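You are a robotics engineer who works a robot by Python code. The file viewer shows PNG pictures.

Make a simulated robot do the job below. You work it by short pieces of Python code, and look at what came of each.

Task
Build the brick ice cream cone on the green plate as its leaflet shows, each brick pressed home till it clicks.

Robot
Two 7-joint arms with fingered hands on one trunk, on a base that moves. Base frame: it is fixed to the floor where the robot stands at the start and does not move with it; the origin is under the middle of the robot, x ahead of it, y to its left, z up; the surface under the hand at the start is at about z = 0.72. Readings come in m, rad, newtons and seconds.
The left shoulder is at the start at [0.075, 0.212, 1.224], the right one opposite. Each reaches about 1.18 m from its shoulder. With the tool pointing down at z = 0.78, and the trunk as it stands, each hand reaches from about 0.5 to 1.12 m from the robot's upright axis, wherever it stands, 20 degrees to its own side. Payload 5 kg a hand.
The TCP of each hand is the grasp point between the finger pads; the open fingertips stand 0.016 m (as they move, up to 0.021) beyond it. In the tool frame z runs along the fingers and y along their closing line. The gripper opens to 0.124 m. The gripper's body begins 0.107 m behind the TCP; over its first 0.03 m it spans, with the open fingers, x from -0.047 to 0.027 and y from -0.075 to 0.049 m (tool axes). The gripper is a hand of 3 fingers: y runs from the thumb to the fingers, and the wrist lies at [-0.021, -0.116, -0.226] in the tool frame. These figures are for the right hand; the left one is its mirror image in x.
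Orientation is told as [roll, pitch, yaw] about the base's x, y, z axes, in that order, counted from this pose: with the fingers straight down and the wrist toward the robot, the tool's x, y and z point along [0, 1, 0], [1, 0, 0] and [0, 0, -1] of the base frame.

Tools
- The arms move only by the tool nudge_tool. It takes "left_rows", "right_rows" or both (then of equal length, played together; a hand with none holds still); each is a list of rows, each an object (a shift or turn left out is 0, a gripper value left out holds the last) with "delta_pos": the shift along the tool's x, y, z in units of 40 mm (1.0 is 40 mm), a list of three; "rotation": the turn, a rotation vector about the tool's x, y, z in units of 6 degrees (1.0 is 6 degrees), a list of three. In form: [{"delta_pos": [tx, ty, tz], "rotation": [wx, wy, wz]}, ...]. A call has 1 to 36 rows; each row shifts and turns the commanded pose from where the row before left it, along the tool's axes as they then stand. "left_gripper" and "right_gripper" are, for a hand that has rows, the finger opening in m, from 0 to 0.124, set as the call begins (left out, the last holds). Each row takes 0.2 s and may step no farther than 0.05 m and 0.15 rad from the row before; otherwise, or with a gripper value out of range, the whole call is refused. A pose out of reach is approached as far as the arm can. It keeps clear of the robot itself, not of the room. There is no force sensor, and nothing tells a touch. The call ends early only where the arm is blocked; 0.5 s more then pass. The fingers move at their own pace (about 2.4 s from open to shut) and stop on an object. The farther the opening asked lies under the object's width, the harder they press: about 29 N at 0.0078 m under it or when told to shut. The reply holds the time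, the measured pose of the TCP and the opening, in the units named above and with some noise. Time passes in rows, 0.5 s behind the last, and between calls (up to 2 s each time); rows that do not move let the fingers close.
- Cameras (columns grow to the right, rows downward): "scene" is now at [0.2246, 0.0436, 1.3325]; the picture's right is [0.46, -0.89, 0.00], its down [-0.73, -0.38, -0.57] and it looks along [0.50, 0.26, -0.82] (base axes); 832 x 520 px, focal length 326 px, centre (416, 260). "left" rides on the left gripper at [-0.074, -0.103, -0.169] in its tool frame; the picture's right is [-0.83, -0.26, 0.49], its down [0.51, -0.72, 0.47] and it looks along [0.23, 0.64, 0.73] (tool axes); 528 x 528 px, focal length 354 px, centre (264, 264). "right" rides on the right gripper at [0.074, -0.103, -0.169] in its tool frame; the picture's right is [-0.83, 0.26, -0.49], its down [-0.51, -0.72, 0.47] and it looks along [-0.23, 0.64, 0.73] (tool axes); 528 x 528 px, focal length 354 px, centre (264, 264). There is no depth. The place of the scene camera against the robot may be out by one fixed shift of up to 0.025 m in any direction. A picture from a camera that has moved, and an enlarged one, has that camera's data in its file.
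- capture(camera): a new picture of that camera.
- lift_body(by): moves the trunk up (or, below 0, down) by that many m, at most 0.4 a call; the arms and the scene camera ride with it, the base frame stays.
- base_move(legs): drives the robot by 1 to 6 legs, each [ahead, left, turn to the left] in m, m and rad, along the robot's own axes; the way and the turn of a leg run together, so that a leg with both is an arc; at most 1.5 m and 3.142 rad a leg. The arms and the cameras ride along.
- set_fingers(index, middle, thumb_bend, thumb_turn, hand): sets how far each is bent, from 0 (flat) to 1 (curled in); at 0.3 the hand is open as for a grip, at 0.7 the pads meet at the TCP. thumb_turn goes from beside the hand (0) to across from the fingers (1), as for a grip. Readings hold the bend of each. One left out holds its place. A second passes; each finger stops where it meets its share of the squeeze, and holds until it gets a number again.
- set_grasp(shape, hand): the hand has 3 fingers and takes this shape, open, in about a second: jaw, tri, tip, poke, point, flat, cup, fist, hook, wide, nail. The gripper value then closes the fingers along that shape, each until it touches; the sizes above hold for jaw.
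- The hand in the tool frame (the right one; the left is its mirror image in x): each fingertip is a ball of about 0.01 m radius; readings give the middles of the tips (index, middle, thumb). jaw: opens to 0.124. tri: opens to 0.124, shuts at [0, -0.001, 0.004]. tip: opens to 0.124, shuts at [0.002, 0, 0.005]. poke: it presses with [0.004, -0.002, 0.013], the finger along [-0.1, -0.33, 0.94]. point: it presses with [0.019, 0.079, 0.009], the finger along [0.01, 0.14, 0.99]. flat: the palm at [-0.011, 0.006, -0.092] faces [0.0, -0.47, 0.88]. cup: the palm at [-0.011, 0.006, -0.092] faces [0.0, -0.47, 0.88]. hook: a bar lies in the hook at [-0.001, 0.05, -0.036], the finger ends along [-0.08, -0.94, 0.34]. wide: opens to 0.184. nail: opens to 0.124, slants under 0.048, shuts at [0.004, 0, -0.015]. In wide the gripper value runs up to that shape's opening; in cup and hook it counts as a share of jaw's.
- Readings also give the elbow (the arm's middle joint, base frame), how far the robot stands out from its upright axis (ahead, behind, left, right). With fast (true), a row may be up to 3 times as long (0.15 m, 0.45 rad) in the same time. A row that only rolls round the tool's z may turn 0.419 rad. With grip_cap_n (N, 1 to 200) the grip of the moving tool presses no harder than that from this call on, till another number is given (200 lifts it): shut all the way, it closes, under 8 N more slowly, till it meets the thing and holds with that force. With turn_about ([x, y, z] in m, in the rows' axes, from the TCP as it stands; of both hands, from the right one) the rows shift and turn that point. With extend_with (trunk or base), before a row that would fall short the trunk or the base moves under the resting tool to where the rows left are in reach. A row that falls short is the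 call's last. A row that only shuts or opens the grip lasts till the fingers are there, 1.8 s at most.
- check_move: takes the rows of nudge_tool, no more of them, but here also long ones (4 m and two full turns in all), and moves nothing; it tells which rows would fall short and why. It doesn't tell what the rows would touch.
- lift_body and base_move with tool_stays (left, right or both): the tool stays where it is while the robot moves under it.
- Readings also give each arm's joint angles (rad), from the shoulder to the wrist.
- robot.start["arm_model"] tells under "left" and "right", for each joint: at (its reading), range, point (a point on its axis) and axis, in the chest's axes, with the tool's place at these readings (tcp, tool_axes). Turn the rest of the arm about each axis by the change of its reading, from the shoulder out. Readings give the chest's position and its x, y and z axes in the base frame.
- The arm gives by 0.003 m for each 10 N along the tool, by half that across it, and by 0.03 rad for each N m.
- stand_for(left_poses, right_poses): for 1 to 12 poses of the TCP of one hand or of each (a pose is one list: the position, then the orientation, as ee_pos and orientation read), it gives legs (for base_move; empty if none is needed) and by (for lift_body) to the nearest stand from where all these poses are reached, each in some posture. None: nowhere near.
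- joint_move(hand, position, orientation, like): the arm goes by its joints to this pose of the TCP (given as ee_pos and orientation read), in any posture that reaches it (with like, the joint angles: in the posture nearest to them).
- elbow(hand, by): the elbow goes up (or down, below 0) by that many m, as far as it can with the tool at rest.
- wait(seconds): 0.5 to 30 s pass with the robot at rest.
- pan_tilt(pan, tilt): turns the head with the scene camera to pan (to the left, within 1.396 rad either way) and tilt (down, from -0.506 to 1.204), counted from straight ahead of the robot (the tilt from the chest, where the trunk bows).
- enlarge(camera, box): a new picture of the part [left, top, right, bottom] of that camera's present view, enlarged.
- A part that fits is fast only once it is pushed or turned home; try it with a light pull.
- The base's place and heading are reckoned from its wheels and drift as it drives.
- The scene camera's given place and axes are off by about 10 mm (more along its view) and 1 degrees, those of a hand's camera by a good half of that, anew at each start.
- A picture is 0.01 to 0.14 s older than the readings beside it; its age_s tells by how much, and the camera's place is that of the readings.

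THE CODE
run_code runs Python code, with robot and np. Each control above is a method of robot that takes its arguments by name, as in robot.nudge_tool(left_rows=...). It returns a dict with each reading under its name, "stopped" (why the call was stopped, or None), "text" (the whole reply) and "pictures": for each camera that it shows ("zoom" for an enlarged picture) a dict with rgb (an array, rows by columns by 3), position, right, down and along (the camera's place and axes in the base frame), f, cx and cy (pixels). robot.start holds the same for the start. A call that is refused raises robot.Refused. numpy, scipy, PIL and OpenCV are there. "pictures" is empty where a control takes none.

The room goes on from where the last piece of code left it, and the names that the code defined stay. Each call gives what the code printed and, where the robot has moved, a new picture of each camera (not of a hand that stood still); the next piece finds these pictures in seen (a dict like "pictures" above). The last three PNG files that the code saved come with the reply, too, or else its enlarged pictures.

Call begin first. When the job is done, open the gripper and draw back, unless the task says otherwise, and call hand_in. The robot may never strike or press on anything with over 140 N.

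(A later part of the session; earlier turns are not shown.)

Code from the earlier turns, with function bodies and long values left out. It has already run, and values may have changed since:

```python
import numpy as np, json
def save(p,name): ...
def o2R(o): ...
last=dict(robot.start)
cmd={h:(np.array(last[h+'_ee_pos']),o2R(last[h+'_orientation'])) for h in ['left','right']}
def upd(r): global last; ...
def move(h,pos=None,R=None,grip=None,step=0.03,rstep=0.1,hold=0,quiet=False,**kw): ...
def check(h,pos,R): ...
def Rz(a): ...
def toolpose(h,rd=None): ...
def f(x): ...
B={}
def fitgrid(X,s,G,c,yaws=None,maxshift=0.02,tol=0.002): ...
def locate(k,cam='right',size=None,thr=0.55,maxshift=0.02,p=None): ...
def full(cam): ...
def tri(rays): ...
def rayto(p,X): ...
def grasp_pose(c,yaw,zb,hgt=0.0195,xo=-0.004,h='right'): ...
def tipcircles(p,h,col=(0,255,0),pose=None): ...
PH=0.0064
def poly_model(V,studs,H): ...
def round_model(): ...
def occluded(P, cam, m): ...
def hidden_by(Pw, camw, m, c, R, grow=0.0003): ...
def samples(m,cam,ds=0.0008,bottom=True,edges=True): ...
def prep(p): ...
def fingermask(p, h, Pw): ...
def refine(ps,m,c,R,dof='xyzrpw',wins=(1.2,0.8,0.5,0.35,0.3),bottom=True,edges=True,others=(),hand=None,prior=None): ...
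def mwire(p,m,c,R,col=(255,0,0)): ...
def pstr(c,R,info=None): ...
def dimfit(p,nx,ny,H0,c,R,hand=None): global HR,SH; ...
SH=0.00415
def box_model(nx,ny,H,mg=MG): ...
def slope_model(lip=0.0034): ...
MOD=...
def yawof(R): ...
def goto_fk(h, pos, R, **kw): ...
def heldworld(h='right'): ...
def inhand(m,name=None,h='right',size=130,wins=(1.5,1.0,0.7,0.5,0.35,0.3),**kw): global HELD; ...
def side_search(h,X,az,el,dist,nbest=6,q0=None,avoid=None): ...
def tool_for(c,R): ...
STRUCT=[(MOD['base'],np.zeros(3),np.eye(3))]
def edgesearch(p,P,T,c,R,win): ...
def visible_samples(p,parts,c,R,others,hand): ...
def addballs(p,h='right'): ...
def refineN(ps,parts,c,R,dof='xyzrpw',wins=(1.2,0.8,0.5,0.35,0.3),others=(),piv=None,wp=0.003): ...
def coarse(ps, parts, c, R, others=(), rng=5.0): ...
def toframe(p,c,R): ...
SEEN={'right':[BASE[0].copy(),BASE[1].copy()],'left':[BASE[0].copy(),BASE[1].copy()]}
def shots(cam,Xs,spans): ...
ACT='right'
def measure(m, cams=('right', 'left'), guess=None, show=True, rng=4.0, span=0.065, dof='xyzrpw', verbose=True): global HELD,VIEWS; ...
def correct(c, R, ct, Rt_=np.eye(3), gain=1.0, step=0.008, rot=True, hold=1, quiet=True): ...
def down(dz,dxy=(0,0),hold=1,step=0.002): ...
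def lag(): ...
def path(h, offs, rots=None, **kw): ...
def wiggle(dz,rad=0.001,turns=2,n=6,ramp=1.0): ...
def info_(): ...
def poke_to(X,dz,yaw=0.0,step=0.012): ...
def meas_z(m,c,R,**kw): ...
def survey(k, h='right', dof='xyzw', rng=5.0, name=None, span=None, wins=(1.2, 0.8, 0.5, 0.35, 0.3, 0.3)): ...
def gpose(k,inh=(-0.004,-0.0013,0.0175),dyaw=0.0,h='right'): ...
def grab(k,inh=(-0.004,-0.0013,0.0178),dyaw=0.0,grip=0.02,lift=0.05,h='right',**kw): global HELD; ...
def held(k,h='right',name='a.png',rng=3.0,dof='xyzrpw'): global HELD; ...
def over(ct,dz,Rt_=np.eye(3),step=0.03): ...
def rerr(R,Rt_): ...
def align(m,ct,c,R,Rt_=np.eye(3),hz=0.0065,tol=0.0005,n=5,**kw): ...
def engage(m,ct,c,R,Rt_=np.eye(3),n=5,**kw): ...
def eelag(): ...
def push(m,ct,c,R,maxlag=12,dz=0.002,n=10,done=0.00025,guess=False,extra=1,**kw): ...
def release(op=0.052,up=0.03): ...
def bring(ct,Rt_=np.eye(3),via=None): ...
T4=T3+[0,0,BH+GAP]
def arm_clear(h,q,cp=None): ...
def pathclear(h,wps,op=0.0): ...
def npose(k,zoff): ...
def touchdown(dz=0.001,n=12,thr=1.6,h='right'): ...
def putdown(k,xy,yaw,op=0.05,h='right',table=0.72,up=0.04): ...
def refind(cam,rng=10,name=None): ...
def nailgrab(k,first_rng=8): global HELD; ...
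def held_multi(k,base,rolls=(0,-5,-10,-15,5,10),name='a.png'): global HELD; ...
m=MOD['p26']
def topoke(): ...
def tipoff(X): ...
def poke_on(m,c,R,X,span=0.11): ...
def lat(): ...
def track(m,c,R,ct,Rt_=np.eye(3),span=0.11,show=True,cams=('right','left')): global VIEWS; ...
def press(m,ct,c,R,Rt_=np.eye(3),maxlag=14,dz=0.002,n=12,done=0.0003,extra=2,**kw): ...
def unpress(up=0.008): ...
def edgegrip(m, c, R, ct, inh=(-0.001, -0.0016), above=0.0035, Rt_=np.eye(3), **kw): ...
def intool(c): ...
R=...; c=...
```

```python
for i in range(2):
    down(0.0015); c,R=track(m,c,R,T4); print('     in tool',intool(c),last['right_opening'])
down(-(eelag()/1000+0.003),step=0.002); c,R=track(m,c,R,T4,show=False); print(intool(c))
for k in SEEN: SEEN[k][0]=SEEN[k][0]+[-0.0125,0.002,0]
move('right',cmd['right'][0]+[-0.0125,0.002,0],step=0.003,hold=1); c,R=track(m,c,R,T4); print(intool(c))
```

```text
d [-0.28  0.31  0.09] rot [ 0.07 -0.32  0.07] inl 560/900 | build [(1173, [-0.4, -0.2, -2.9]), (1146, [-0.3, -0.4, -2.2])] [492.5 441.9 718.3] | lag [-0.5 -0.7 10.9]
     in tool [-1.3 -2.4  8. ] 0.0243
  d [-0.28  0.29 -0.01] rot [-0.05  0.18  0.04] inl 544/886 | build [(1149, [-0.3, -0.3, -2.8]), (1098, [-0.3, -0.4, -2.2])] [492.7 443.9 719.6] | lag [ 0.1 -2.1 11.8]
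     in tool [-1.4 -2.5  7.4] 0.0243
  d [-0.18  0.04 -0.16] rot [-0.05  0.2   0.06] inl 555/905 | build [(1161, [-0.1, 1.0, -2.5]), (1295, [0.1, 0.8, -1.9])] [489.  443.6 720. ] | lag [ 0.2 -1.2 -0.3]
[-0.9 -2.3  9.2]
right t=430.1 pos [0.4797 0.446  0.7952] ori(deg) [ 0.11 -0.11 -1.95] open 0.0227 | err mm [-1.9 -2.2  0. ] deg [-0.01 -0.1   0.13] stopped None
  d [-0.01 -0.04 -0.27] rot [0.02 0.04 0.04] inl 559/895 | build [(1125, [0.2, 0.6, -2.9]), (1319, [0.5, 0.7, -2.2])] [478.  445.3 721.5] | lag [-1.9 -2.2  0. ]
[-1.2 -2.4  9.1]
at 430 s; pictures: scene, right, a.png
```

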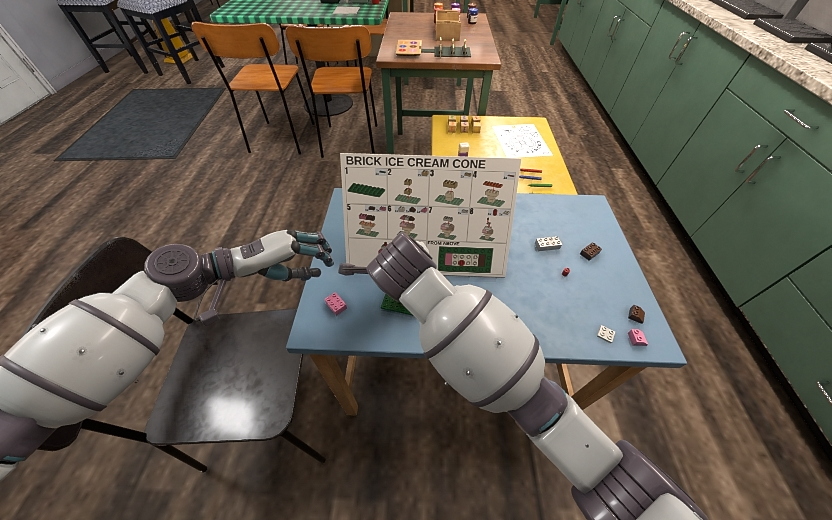

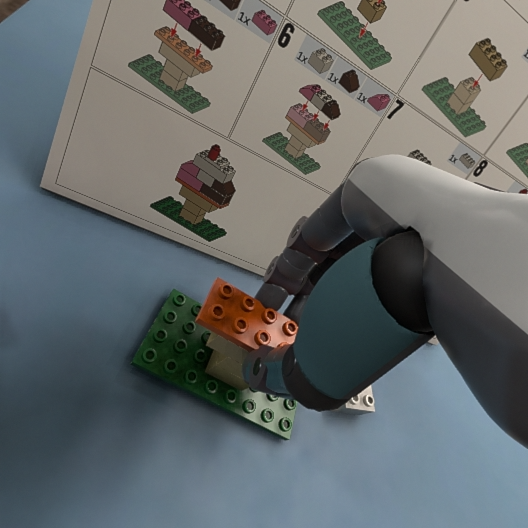

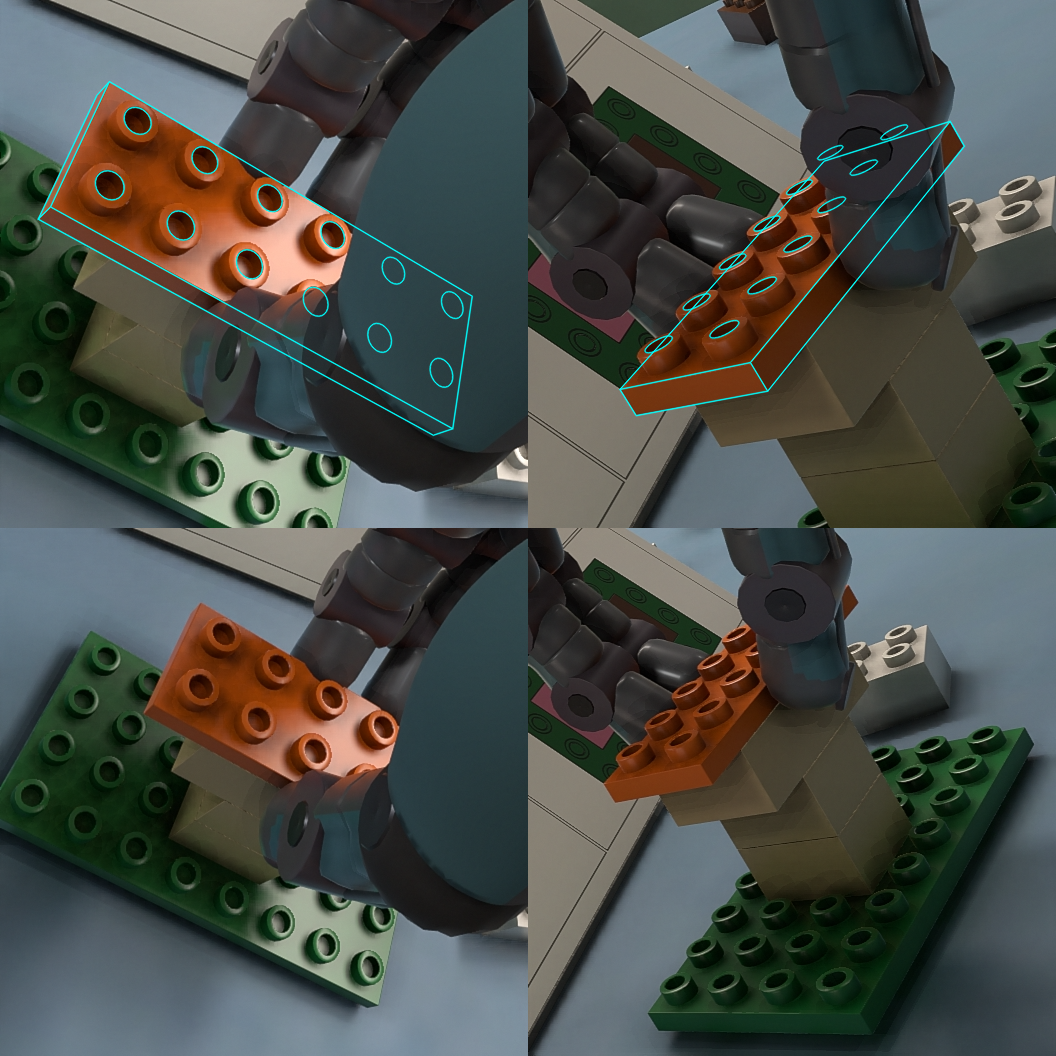

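```python
for i in range(3):
    down(0.0015,step=0.001); c,R=track(m,c,R,T4,show=False)
    if eelag()>2.2: break
move('right',grip=0.052,hold=4,quiet=True); down(-0.04,step=0.008)
c,R=track(m,c,R,T4); save(VIEWS[1][1],'b.png')
```

```text
d [-0.05  0.   -0.2 ] rot [0.02 0.04 0.06] inl 560/892 | build [(1130, [0.2, 0.5, -2.9]), (1292, [0.4, 0.8, -2.2])] [478.3 445.3 721.1] | lag [ 0.3 -2.1  1.7]
  d [-0.06 -0.   -0.26] rot [ 0.04 -0.15  0.1 ] inl 621/908 | build [(1051, [-0.2, 0.7, -2.9]), (1202, [-0.0, 0.6, -2.1])] [476.2 444.2 718. ] | lag [-0.4 -1.3  0.7]
  d [-0.02  0.04 -0.18] rot [ 0.07 -0.07  0.1 ] inl 601/903 | build [(1097, [-0.6, 0.5, -2.9]), (1092, [-0.3, 0.4, -2.2])] [477.5 444.6 718.4] | lag [ 0.2 -2.8  1.9]
  d [ 0.   -0.08 -0.25] rot [ 0.01 -0.26  0.03] inl 757/1232 | build [(1046, [-0.6, -0.3, -2.9]), (1280, [-0.2, -0.3, -2.2])] [478.7 443.4 719. ] | lag [-1.2 -1.9  1.1]
at 436 s; pictures: scene, right, a.png, b.png
```

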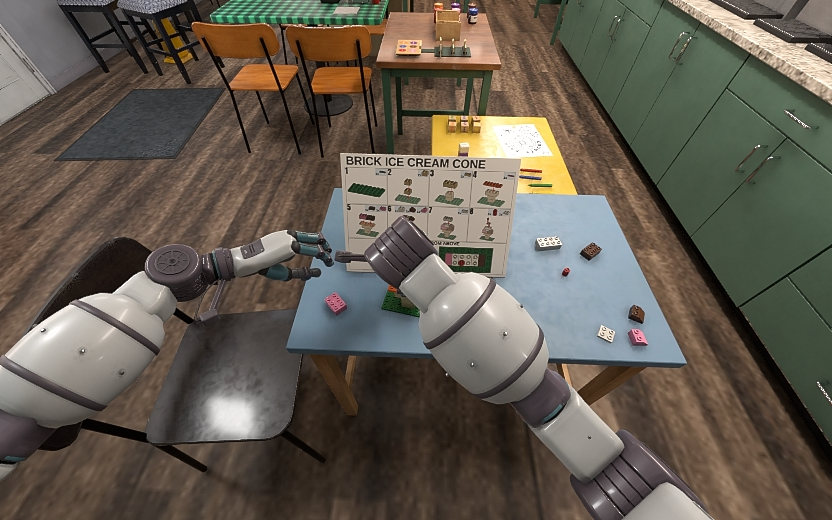

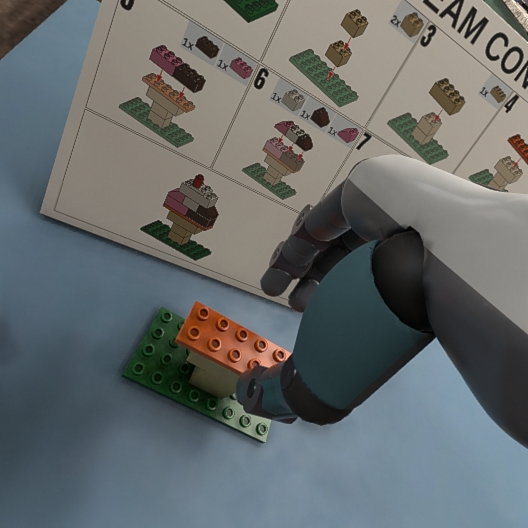

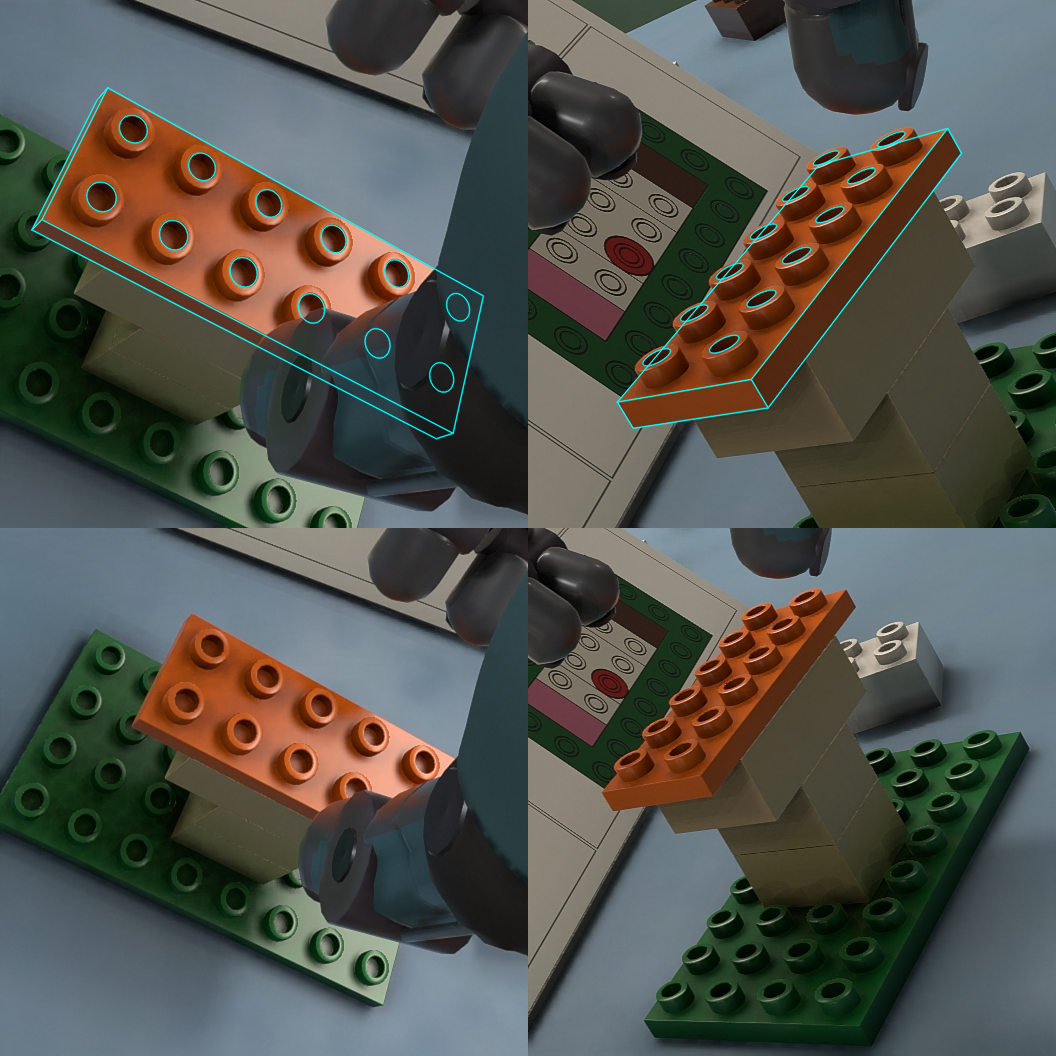

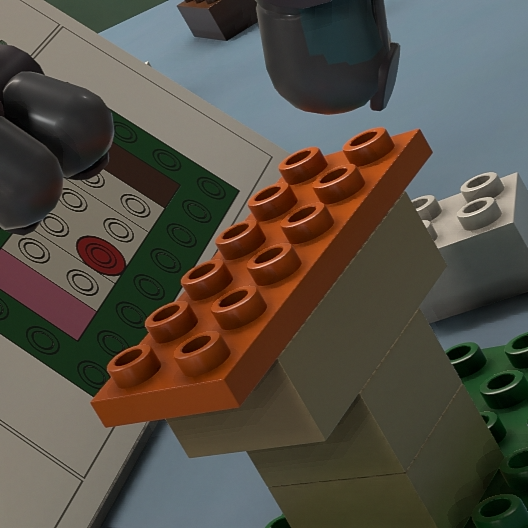

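```python
T4=np.array([0,0,0.0642]); STRUCT.append((MOD['p26'],T4,np.eye(3)))
Z5=T4[2]+PH+0.00005
B['pink23']['pose']=(np.array([0.439,0.622,0.72]),Rz(np.radians(-37)))
inh=(-0.001,-0.0016,0.0178)
pos,Rt=gpose('pink23',inh)
pathclear('right',[(np.array([0.45,0.53,0.84]),o2R(np.radians([0,0,-20]))),(pos+[0,0,0.05],Rt),(pos,Rt)],0.052)
print(check('right',pos+[0,0,0.05],Rt)); print(check('right',pos,Rt))
```

```text
[0.45 0.53 0.84] hand 0.096 arm 0.296 ikerr 0.00 mg 0.18
[0.441 0.622 0.788] hand 0.089 arm 0.273 ikerr 0.01 mg 0.08
[0.441 0.622 0.738] hand 0.066 arm 0.248 ikerr 0.00 mg 0.17
every row is in reach
right fingertips at the last pose, as now bent (base frame): [[0.473, 0.605, 0.784], [0.46, 0.586, 0.784], [0.411, 0.642, 0.785]]
every row is in reach
right fingertips at the last pose, as now bent (base frame): [[0.473, 0.606, 0.734], [0.46, 0.586, 0.734], [0.411, 0.642, 0.735]]
at 436 s; pictures: scene
```

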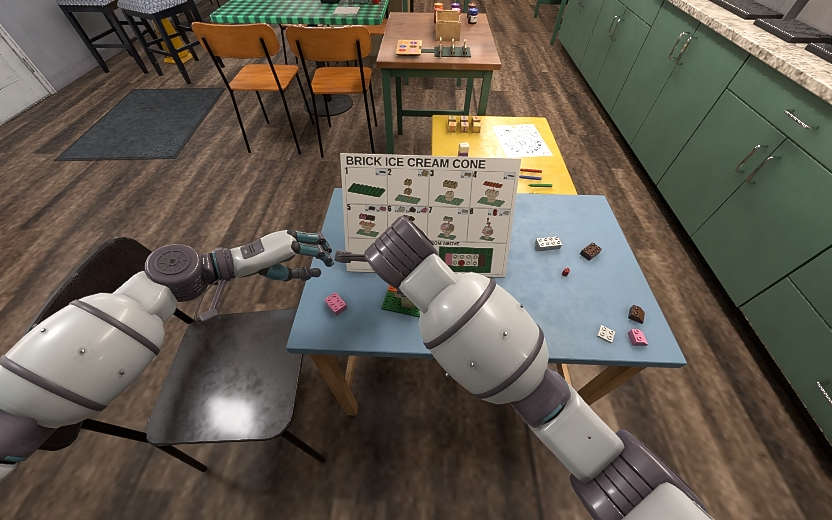

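```python
LEFTVIEW=(cmd['left'][0].copy(),cmd['left'][1].copy())
print(check('left',[0.44,0.90,0.98],[0,-30,-15]))
move('left',[0.44,0.72,0.92],[0,-35,-40],quiet=True); move('left',[0.44,0.90,0.98],[0,-30,-15]); print(last['left_elbow'])
down(-0.01)
move('right',[0.45,0.56,0.845],[0,0,-20]); move('right',pos+[0,0,0.07],Rt,step=0.02); move('right',pos+[0,0,0.03],Rt,step=0.015,hold=1); print(last['right_joint angles'],last['right_elbow'])
survey('pink23',rng=8,name='b.png')
```

```text
every row is in reach
left fingertips at the last pose, as now bent (base frame): [[0.458, 0.888, 0.986], [0.463, 0.91, 0.987], [0.425, 0.905, 0.966]]
left t=440.0 pos [0.4416 0.9021 0.9788] ori(deg) [  0.29 -30.19 -15.24] open 0.0209 | err mm [ 1.6  2.1 -1.2] deg [ 0.19 -0.25 -0.1 ] stopped None
[-0.1945, 0.9932, 1.1898]
right t=443.0 pos [0.4491 0.5565 0.8459] ori(deg) [  0.    -0.11 -19.77] open 0.0516 | err mm [-0.9 -3.5  0.9] deg [-0.04 -0.11  0.23] stopped None
right t=444.4 pos [0.4422 0.6185 0.8112] ori(deg) [  0.29   0.06 -36.84] open 0.0516 | err mm [ 1.3 -3.3  3.4] deg [ 0.26 -0.13  0.16] stopped None
right t=445.5 pos [0.4415 0.6184 0.77  ] ori(deg) [  0.11  -0.06 -36.9 ] open 0.0516 | err mm [ 0.6 -3.4  2.2] deg [ 0.06 -0.11  0.1 ] stopped None
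[1.19, -0.197, -1.424, 1.304, 0.192, -1.904, 1.943] [0.2408, 0.2403, 0.996]
pink23 c [437.2  621.76 719.52] rpy [  0.     0.   -37.55] inl 263/402 rms 0.056 sd [0.04 0.08 0.14 0.02]
at 445 s; pictures: scene, right, left, b.png
```

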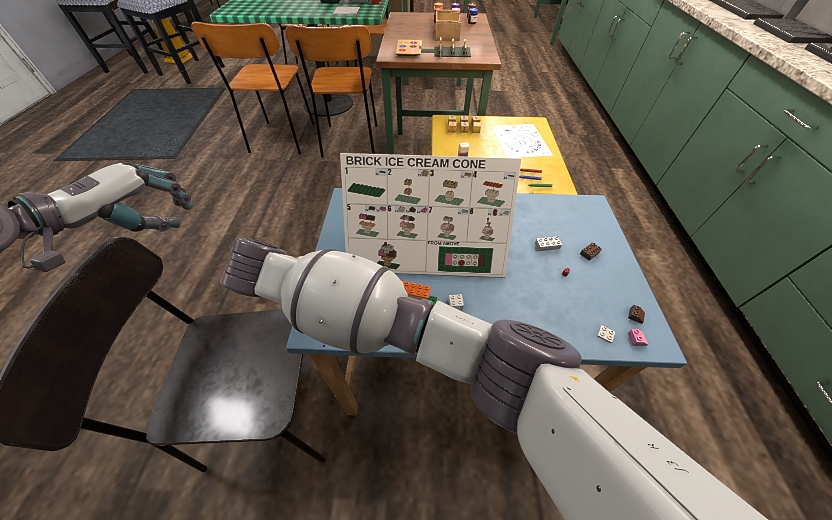

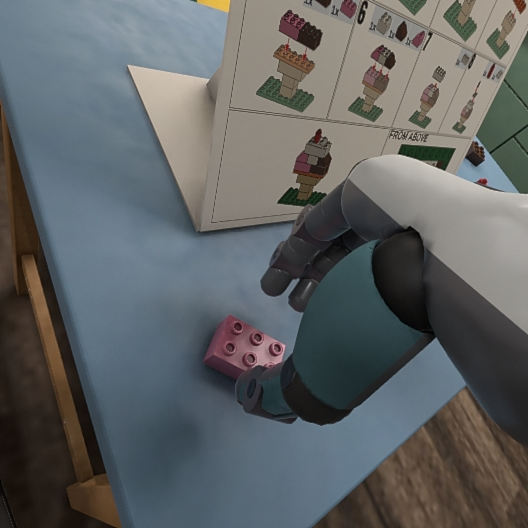

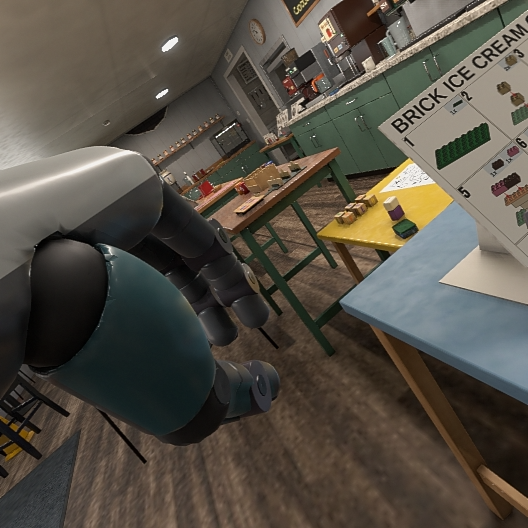

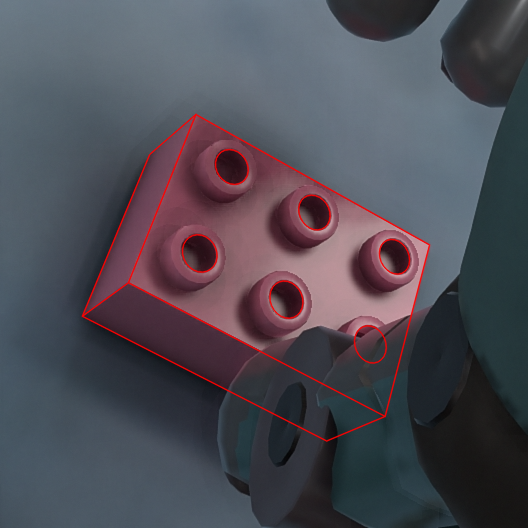

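```python
grab('pink23',(0.0005,-0.0016,0.0178),lift=0.06)
T5p=np.array([0,0.024,Z5]); m=MOD['23']
pos,Rt=over(T5p,0.025)
move('right',[0.45,0.57,pos[2]+0.01],[0,0,-20],step=0.02,quiet=True)
move('right',pos+[0,0,0.01],Rt,step=0.02,quiet=True); goto_fk('right',pos,Rt,hold=1)
move('left',[0.44,0.74,0.92],[0,-35,-40],quiet=True); move('left',[0.45,0.665,0.865],[0,-40,-50],step=0.02,hold=1)
refind('left'); held('pink23')
c,R=measure(m,rng=5,span=0.08)
```

```text
pink23 c [436.62 622.48 719.36] rpy [  0.     0.   -37.51] inl 268/425 rms 0.052 sd [0.03 0.07 0.11 0.02]
pink23 c [437.7  621.58 718.78] rpy [  0.     0.   -37.44] inl 230/380 rms 0.055 sd [0.04 0.09 0.14 0.02]
before closing, in tool [ 0.8 -1.6 17.7]
0.0271 [[0.0097, 0.0228, 0.0055], [-0.016, 0.0228, 0.005], [-0.0004, -0.0232, 0.0033]]
in hand c [ 1.02 -0.9  17.  ] rpy [0.78 0.49 0.08] inl 228/313 rms 0.047 sd [0.04 0.09 0.13 0.03 0.03 0.02]
right t=454.9 pos [0.4813 0.469  0.8311] ori(deg) [-1.55 -0.97 -2.98] open 0.0273 | err mm [-0.7 -1.3  2. ] deg [ 0.05 -0.12  0.07] stopped None
left t=458.0 pos [0.4528 0.6658 0.8646] ori(deg) [  0.29 -39.94 -50.25] open 0.0209 | err mm [ 2.8  0.8 -0.4] deg [ 0.19 -0.13 -0.06] stopped None
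left c [478.42 444.77 722.88] rpy [-0.19 -0.39 -2.3 ] inl 2052/3473 rms 0.078 sd [0.04 0.06 0.03 0.   0.01 0.01]
in hand c [ 1.79 -1.5  16.28] rpy [ 0.24  0.43 -0.21] inl 228/319 rms 0.053 sd [0.1  0.07 0.16 0.03 0.03 0.02]
  right build c [479.37 444.14 719.27] rpy [-0.55 -0.32 -2.95] inl 1191/1870 rms 0.067 sd [0.03 0.02 0.06 0.01 0.01 0.  ]
  left build c [478.35 444.91 722.96] rpy [-0.21 -0.38 -2.34] inl 1467/2539 rms 0.073 sd [0.04 0.06 0.03 0.   0.01 0.01]
  piece c [ 0.82 23.6  94.44] rpy [-0.67 -0.28 -0.22] inl 433/644 rms 0.057 sd [0.02 0.02 0.02 0.02 0.02 0.02]
  in hand c [ 1.25 -0.65 17.74] rpy [ 0.42  0.44 -0.09]
at 458 s; pictures: scene, right, left, a.png
```

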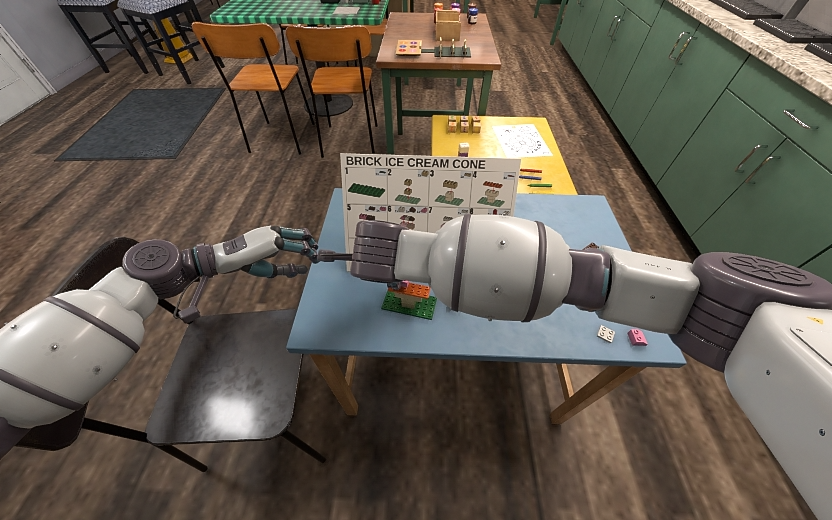

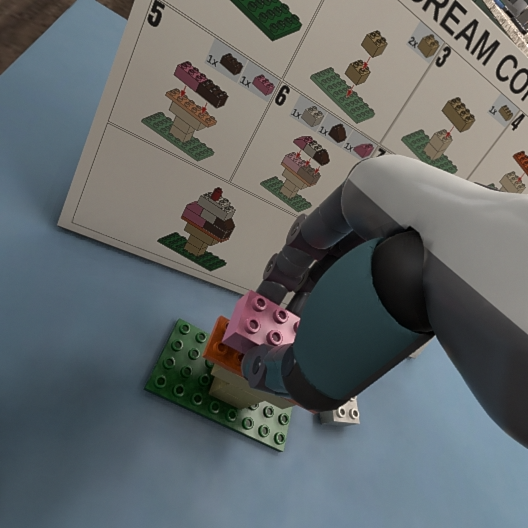

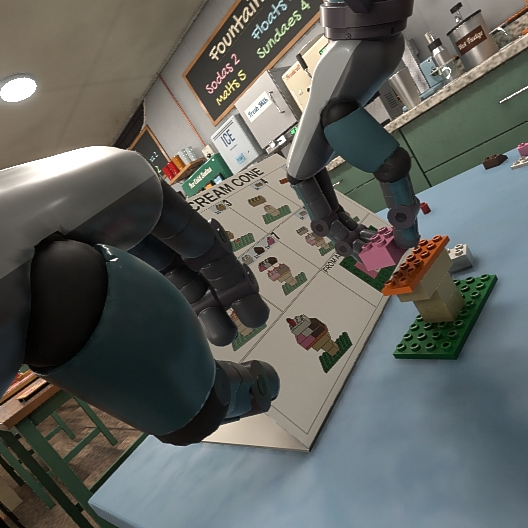

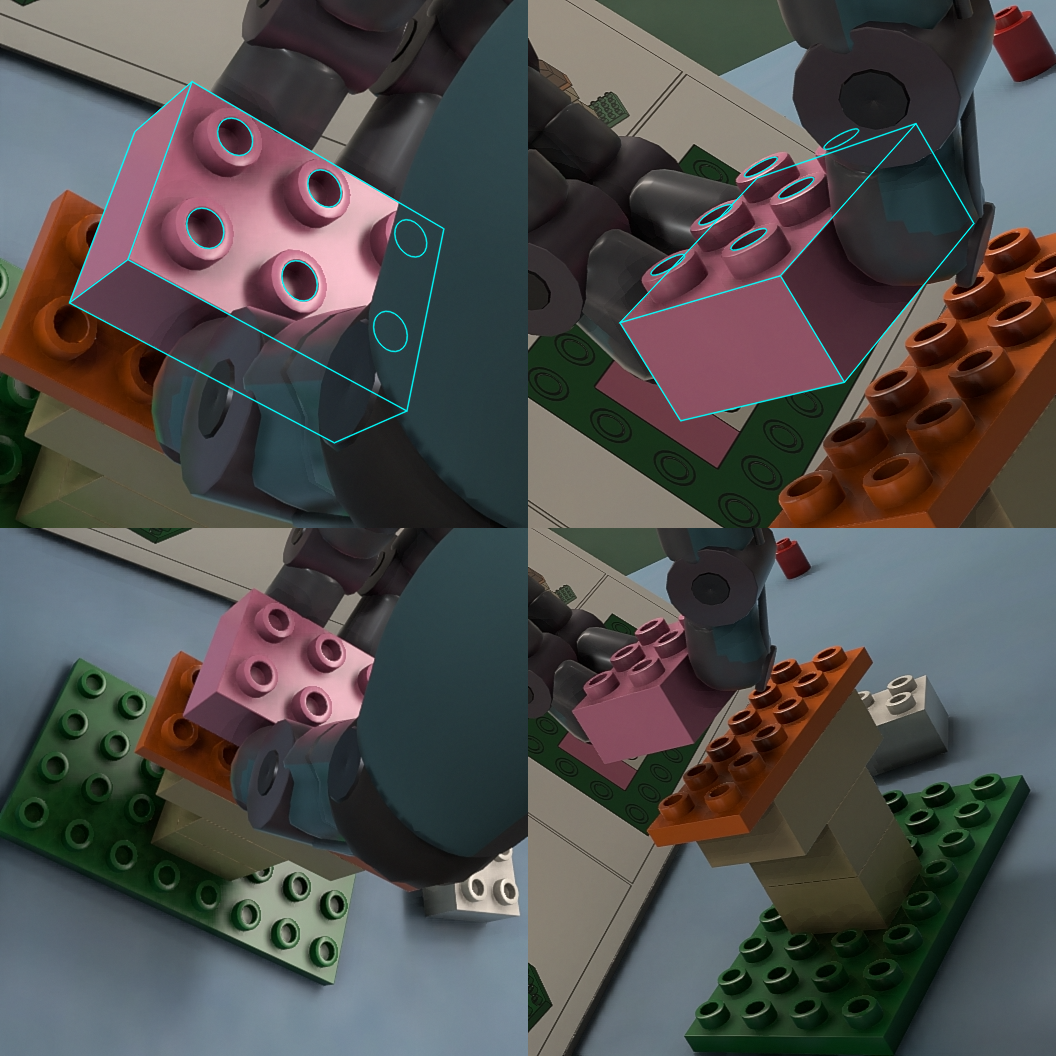

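```python
print(last['right_joint angles'],last['right_elbow'])
c,R=align(m,T5p,c,R,span=0.08); c,R=engage(m,T5p,c,R,span=0.08); print(lat())
```

```text
[1.477, 0.264, -1.62, 1.794, 0.445, -1.567, 1.618] [0.3213, 0.0204, 1.0985]
  piece c [ 0.14 23.99 79.08] rpy [ 0.   -0.01 -0.01] inl 470/642 rms 0.057 sd [0.02 0.02 0.02 0.02 0.02 0.02]
  piece c [ 0.09 24.67 77.89] rpy [0.01 0.02 0.  ] inl 496/654 rms 0.057 sd [0.02 0.02 0.02 0.02 0.02 0.02]
  piece c [-0.32 23.96 76.49] rpy [0.   0.01 0.02] inl 468/654 rms 0.059 sd [0.02 0.02 0.02 0.02 0.02 0.02]
lag [-0.57 -1.19  1.34]
  piece c [-7.000e-02  2.408e+01  7.428e+01] rpy [-0.03  0.01  0.04] inl 474/653 rms 0.056 sd [0.02 0.02 0.02 0.02 0.02 0.02]
engaged
[-0.5 -2.   2.7]
at 461 s; pictures: scene, right, a.png
```

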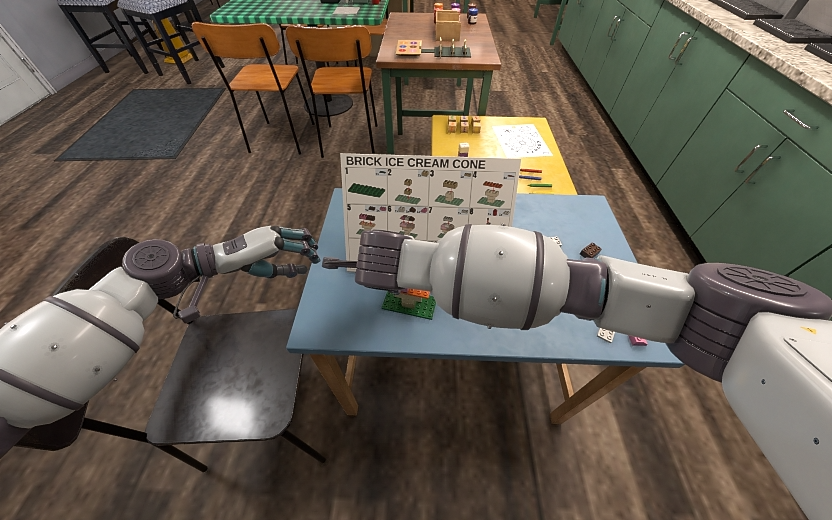

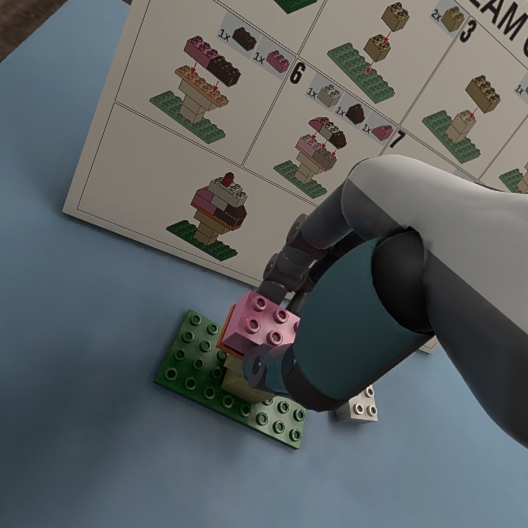

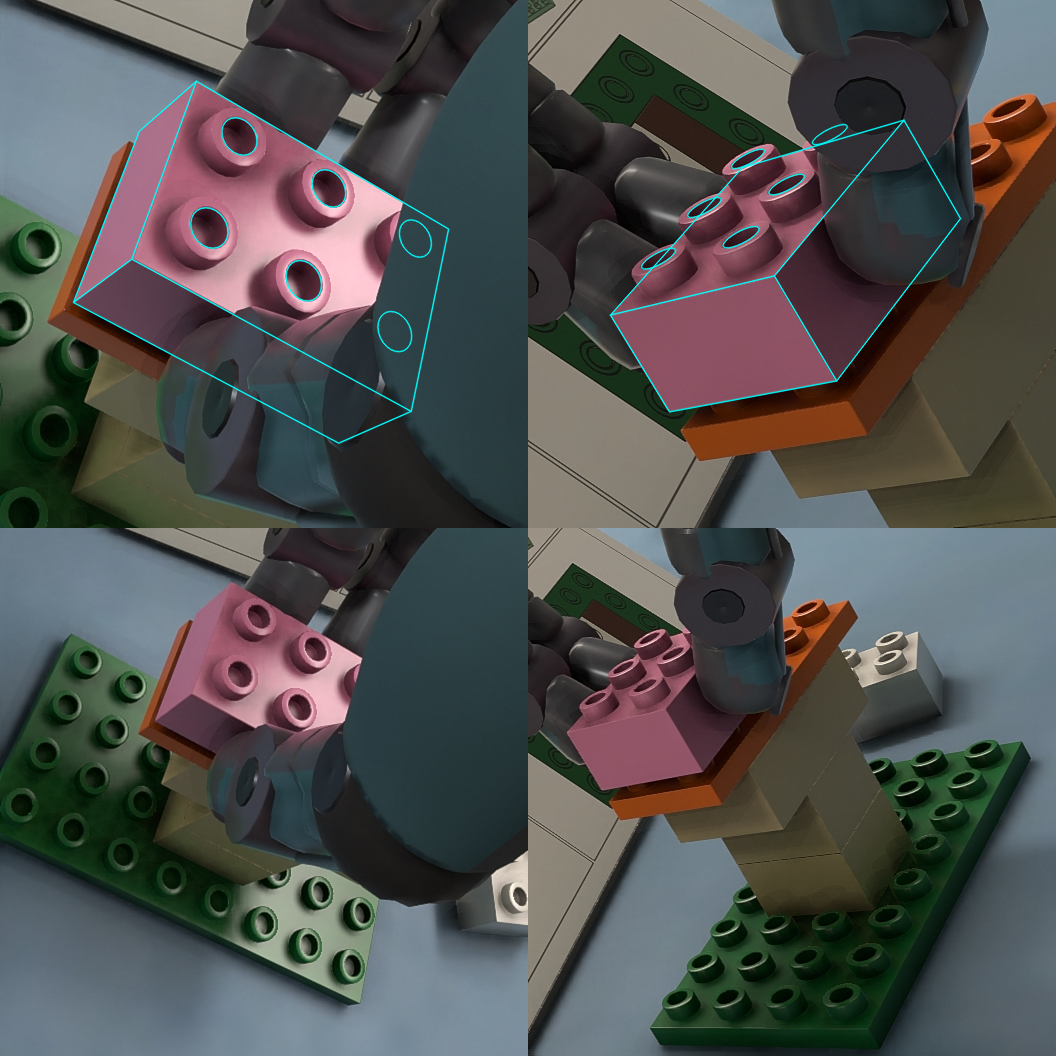

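```python
def neck(extra=(),cam_i=1):
    ps=VIEWS[cam_i]; I=np.eye(3); z=np.zeros(3); up=STRUCT[3:]; lo=STRUCT[:1]
    c1,R1,i1=refineN(ps,lo,z,I,others=STRUCT[1:]+list(extra),wins=(0.8,0.5,0.35,0.3),piv=np.array([0,0,0.03]))
    c2,R2,i2=refineN(ps,up,c1,R1,dof='zrp',others=STRUCT[:3]+list(extra),wins=(0.8,0.5,0.35,0.3),piv=np.array([0,0,0.03]))
    d=(c2+R2@[0,0,0.03])-(c1+R1@[0,0,0.03])
    print('     neck: tilt',rerr(R2,R1)[:2].round(2),'dz %.2f'%(d[2]*1000),'inl',i1['inl'],i2['inl'])
def push2(m,ct,c,R,Rt_=np.eye(3),maxlag=10,dz=0.0015,n=12,done=0.0002,extra=0,**kw):
    k=0
    for i in range(n):
        if eelag()>maxlag: print('lag limit'); break
        down(dz); c,R=track(m,c,R,ct,Rt_,**kw); neck([(m,c,R)]); print('     in tool',intool(c))
        if last['stopped']: print(last['stopped']); break
        if c[2]-ct[2]<done and np.abs(rerr(R,Rt_)[:2]).max()<0.4:
            k+=1
            if k>extra: break
    return c,R
neck([(m,c,R)])
c,R=push2(m,T5p,c,R,maxlag=9,span=0.09)
```

```text
neck: tilt [ 0.05 -0.08] dz -0.01 inl 622 480
  d [-0.07  0.07  3.41] rot [-0.18 -0.28 -0.02] inl 488/644 | build [(1211, [-0.5, -0.4, -2.9]), (1280, [-0.3, -0.4, -2.4])] [479.8 445.4 720.1] | lag [-0.4 -1.8  3.7]
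     neck: tilt [ 0.05 -0.14] dz -0.03 inl 634 510
     in tool [ 1.1 -0.9 17.2]
  d [-0.05  0.09  3.35] rot [-0.19 -0.4   0.03] inl 496/651 | build [(1206, [-0.5, -0.3, -3.0]), (1254, [-0.3, -0.4, -2.4])] [478.8 444.9 719.1] | lag [-0.6 -2.3  3.7]
     neck: tilt [ 0.05 -0.16] dz 0.09 inl 649 481
     in tool [ 1.1 -0.9 17.1]
  d [-0.17  0.19  3.23] rot [-0.29 -0.64  0.02] inl 483/650 | build [(1155, [-0.7, -0.3, -3.2]), (1198, [-0.4, -0.3, -2.4])] [480.7 445.2 720. ] | lag [-0.4 -1.9  4.7]
     neck: tilt [-0.36  0.09] dz 0.05 inl 626 548
     in tool [ 1.1 -1.  16.8]
  d [-0.18  0.16  3.22] rot [-0.24 -0.52 -0.02] inl 473/649 | build [(1109, [-0.7, -0.3, -3.0]), (1182, [-0.5, -0.3, -2.5])] [479.8 445.9 719.5] | lag [ 0.2 -1.4  5.4]
     neck: tilt [-0.29  0.08] dz 0.10 inl 634 478
     in tool [ 0.8 -1.1 16.5]
  d [-0.15  0.15  3.07] rot [-0.28 -0.53 -0.  ] inl 491/647 | build [(1160, [-0.8, -0.3, -3.1]), (1161, [-0.6, -0.3, -2.5])] [480.5 445.2 719.5] | lag [ 0.3 -1.3  6.6]
     neck: tilt [-0.31  0.02] dz 0.08 inl 634 492
     in tool [ 0.7 -1.2 16.4]
  d [-0.15  0.2   2.97] rot [-0.24 -0.59  0.01] inl 467/647 | build [(1160, [-0.7, -0.3, -3.1]), (1135, [-0.6, -0.3, -2.6])] [479.3 444.5 719.7] | lag [ 0.3 -1.3  7.9]
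     neck: tilt [-0.36  0.02] dz 0.07 inl 628 483
     in tool [ 0.7 -1.1 16.3]
  d [ 0.3  -0.02  0.21] rot [-0.3  -0.8  -0.08] inl 496/649 | build [(1139, [-0.6, -0.2, -3.0]), (1076, [-0.3, -0.2, -2.3])] [478.6 446.  719.9] | lag [ 0.5 -1.8  8.5]
     neck: tilt [-0.21  0.4 ] dz -0.09 inl 608 457
     in tool [ 0.5 -0.7 17. ]
  d [-0.14  0.14  0.2 ] rot [-0.45 -0.4  -0.14] inl 459/646 | build [(1181, [-0.7, -0.2, -3.1]), (1203, [-0.5, -0.3, -2.6])] [479.  445.2 719.7] | lag [-0.8 -1.5  8.6]
     neck: tilt [-0.35  0.02] dz 0.12 inl 665 470
     in tool [ 0.6 -1.2 16.1]
  d [-0.1   0.11  0.19] rot [-0.44 -0.22 -0.1 ] inl 469/638 | build [(1162, [-0.8, -0.4, -3.1]), (1118, [-0.6, -0.3, -2.6])] [479.3 445.4 720.4] | lag [-0.9 -1.4  9.9]
     neck: tilt [-0.35  0.01] dz 0.11 inl 641 499
     in tool [ 0.6 -1.2 16.1]
lag limit
at 466 s; pictures: scene, right, a.png
```

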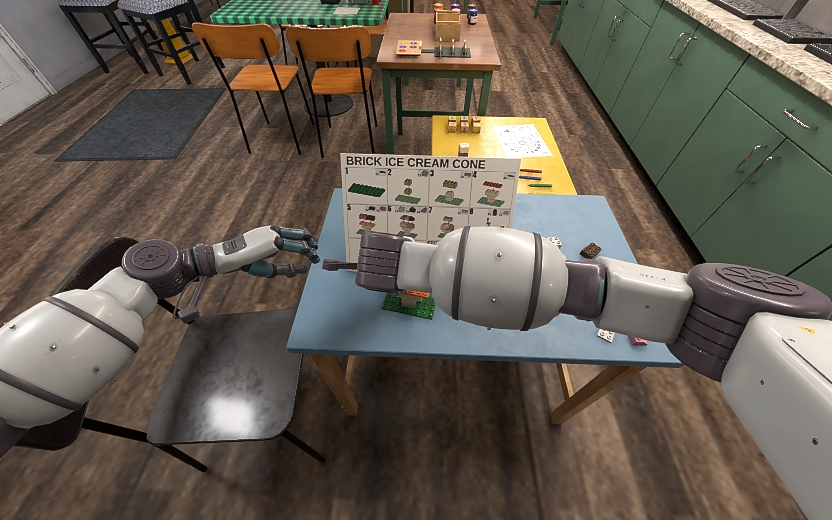

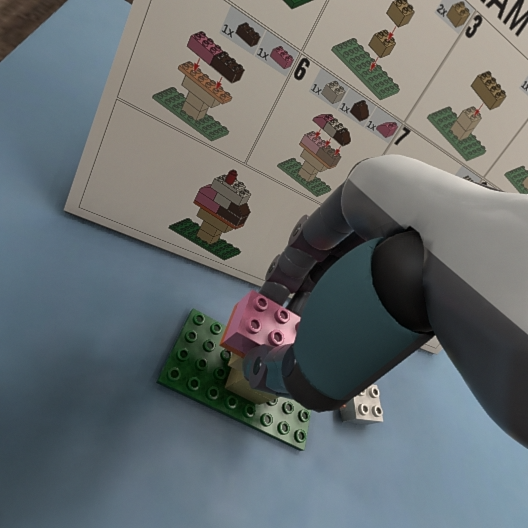

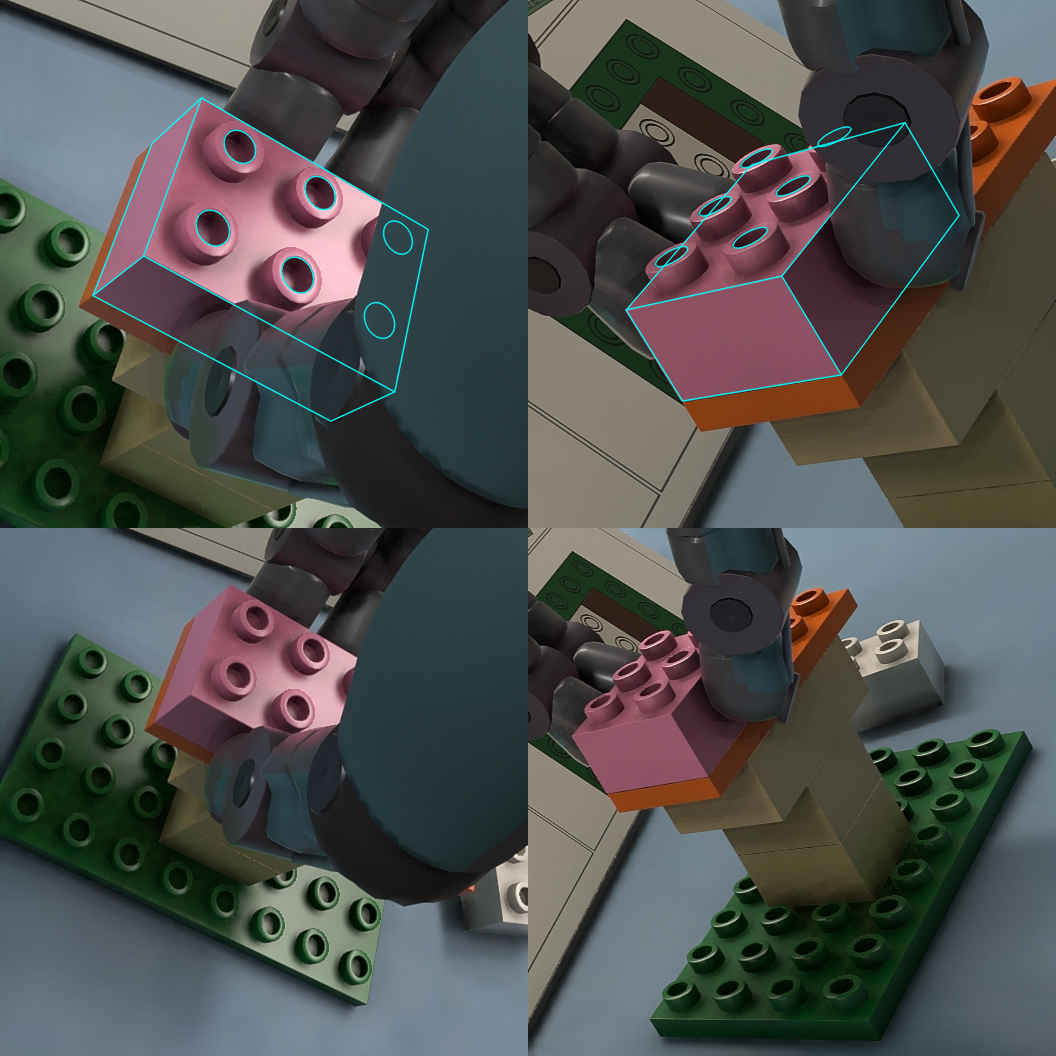

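```python
c,R=push2(m,T5p,c,R,maxlag=12,span=0.09,n=2,done=0.00005)
def release(op=0.052,up=0.035):
    down(-(eelag()-2.0)/1000,step=0.002); move(ACT,grip=op,hold=4,quiet=True); down(-up,step=0.008)
release(); c,R=track(m,c,R,T5p,span=0.09); neck([(m,c,R)]); save(VIEWS[1][1],'b.png')
```

```text
d [-0.21  0.17  0.25] rot [-0.55 -0.22 -0.18] inl 441/634 | build [(1139, [-0.9, -0.2, -3.1]), (1146, [-0.7, -0.3, -2.7])] [478.3 445.  719.3] | lag [-0.9 -1.4 11.2]
     neck: tilt [-0.49 -0.04] dz 0.19 inl 655 468
     in tool [ 0.6 -1.2 15.8]
  d [-0.02  0.08  0.31] rot [-0.81 -0.41  0.  ] inl 431/635 | build [(1185, [-1.2, -0.4, -3.2]), (1040, [-0.7, -0.2, -2.8])] [481.1 444.6 719.2] | lag [ 0.6 -0.4 12.3]
     neck: tilt [-0.75  0.03] dz 0.21 inl 662 506
     in tool [ 0.5 -1.  15.6]
  d [-0.11  0.43  0.1 ] rot [-0.87 -0.3  -0.14] inl 593/820 | build [(1209, [-0.8, -0.3, -3.1]), (1021, [-0.5, -0.3, -2.7])] [480.6 442.7 721.4] | lag [-0.5 -3.1  0.9]
     neck: tilt [-0.94  0.03] dz 0.35 inl 658 710
at 472 s; pictures: scene, right, a.png, b.png
```

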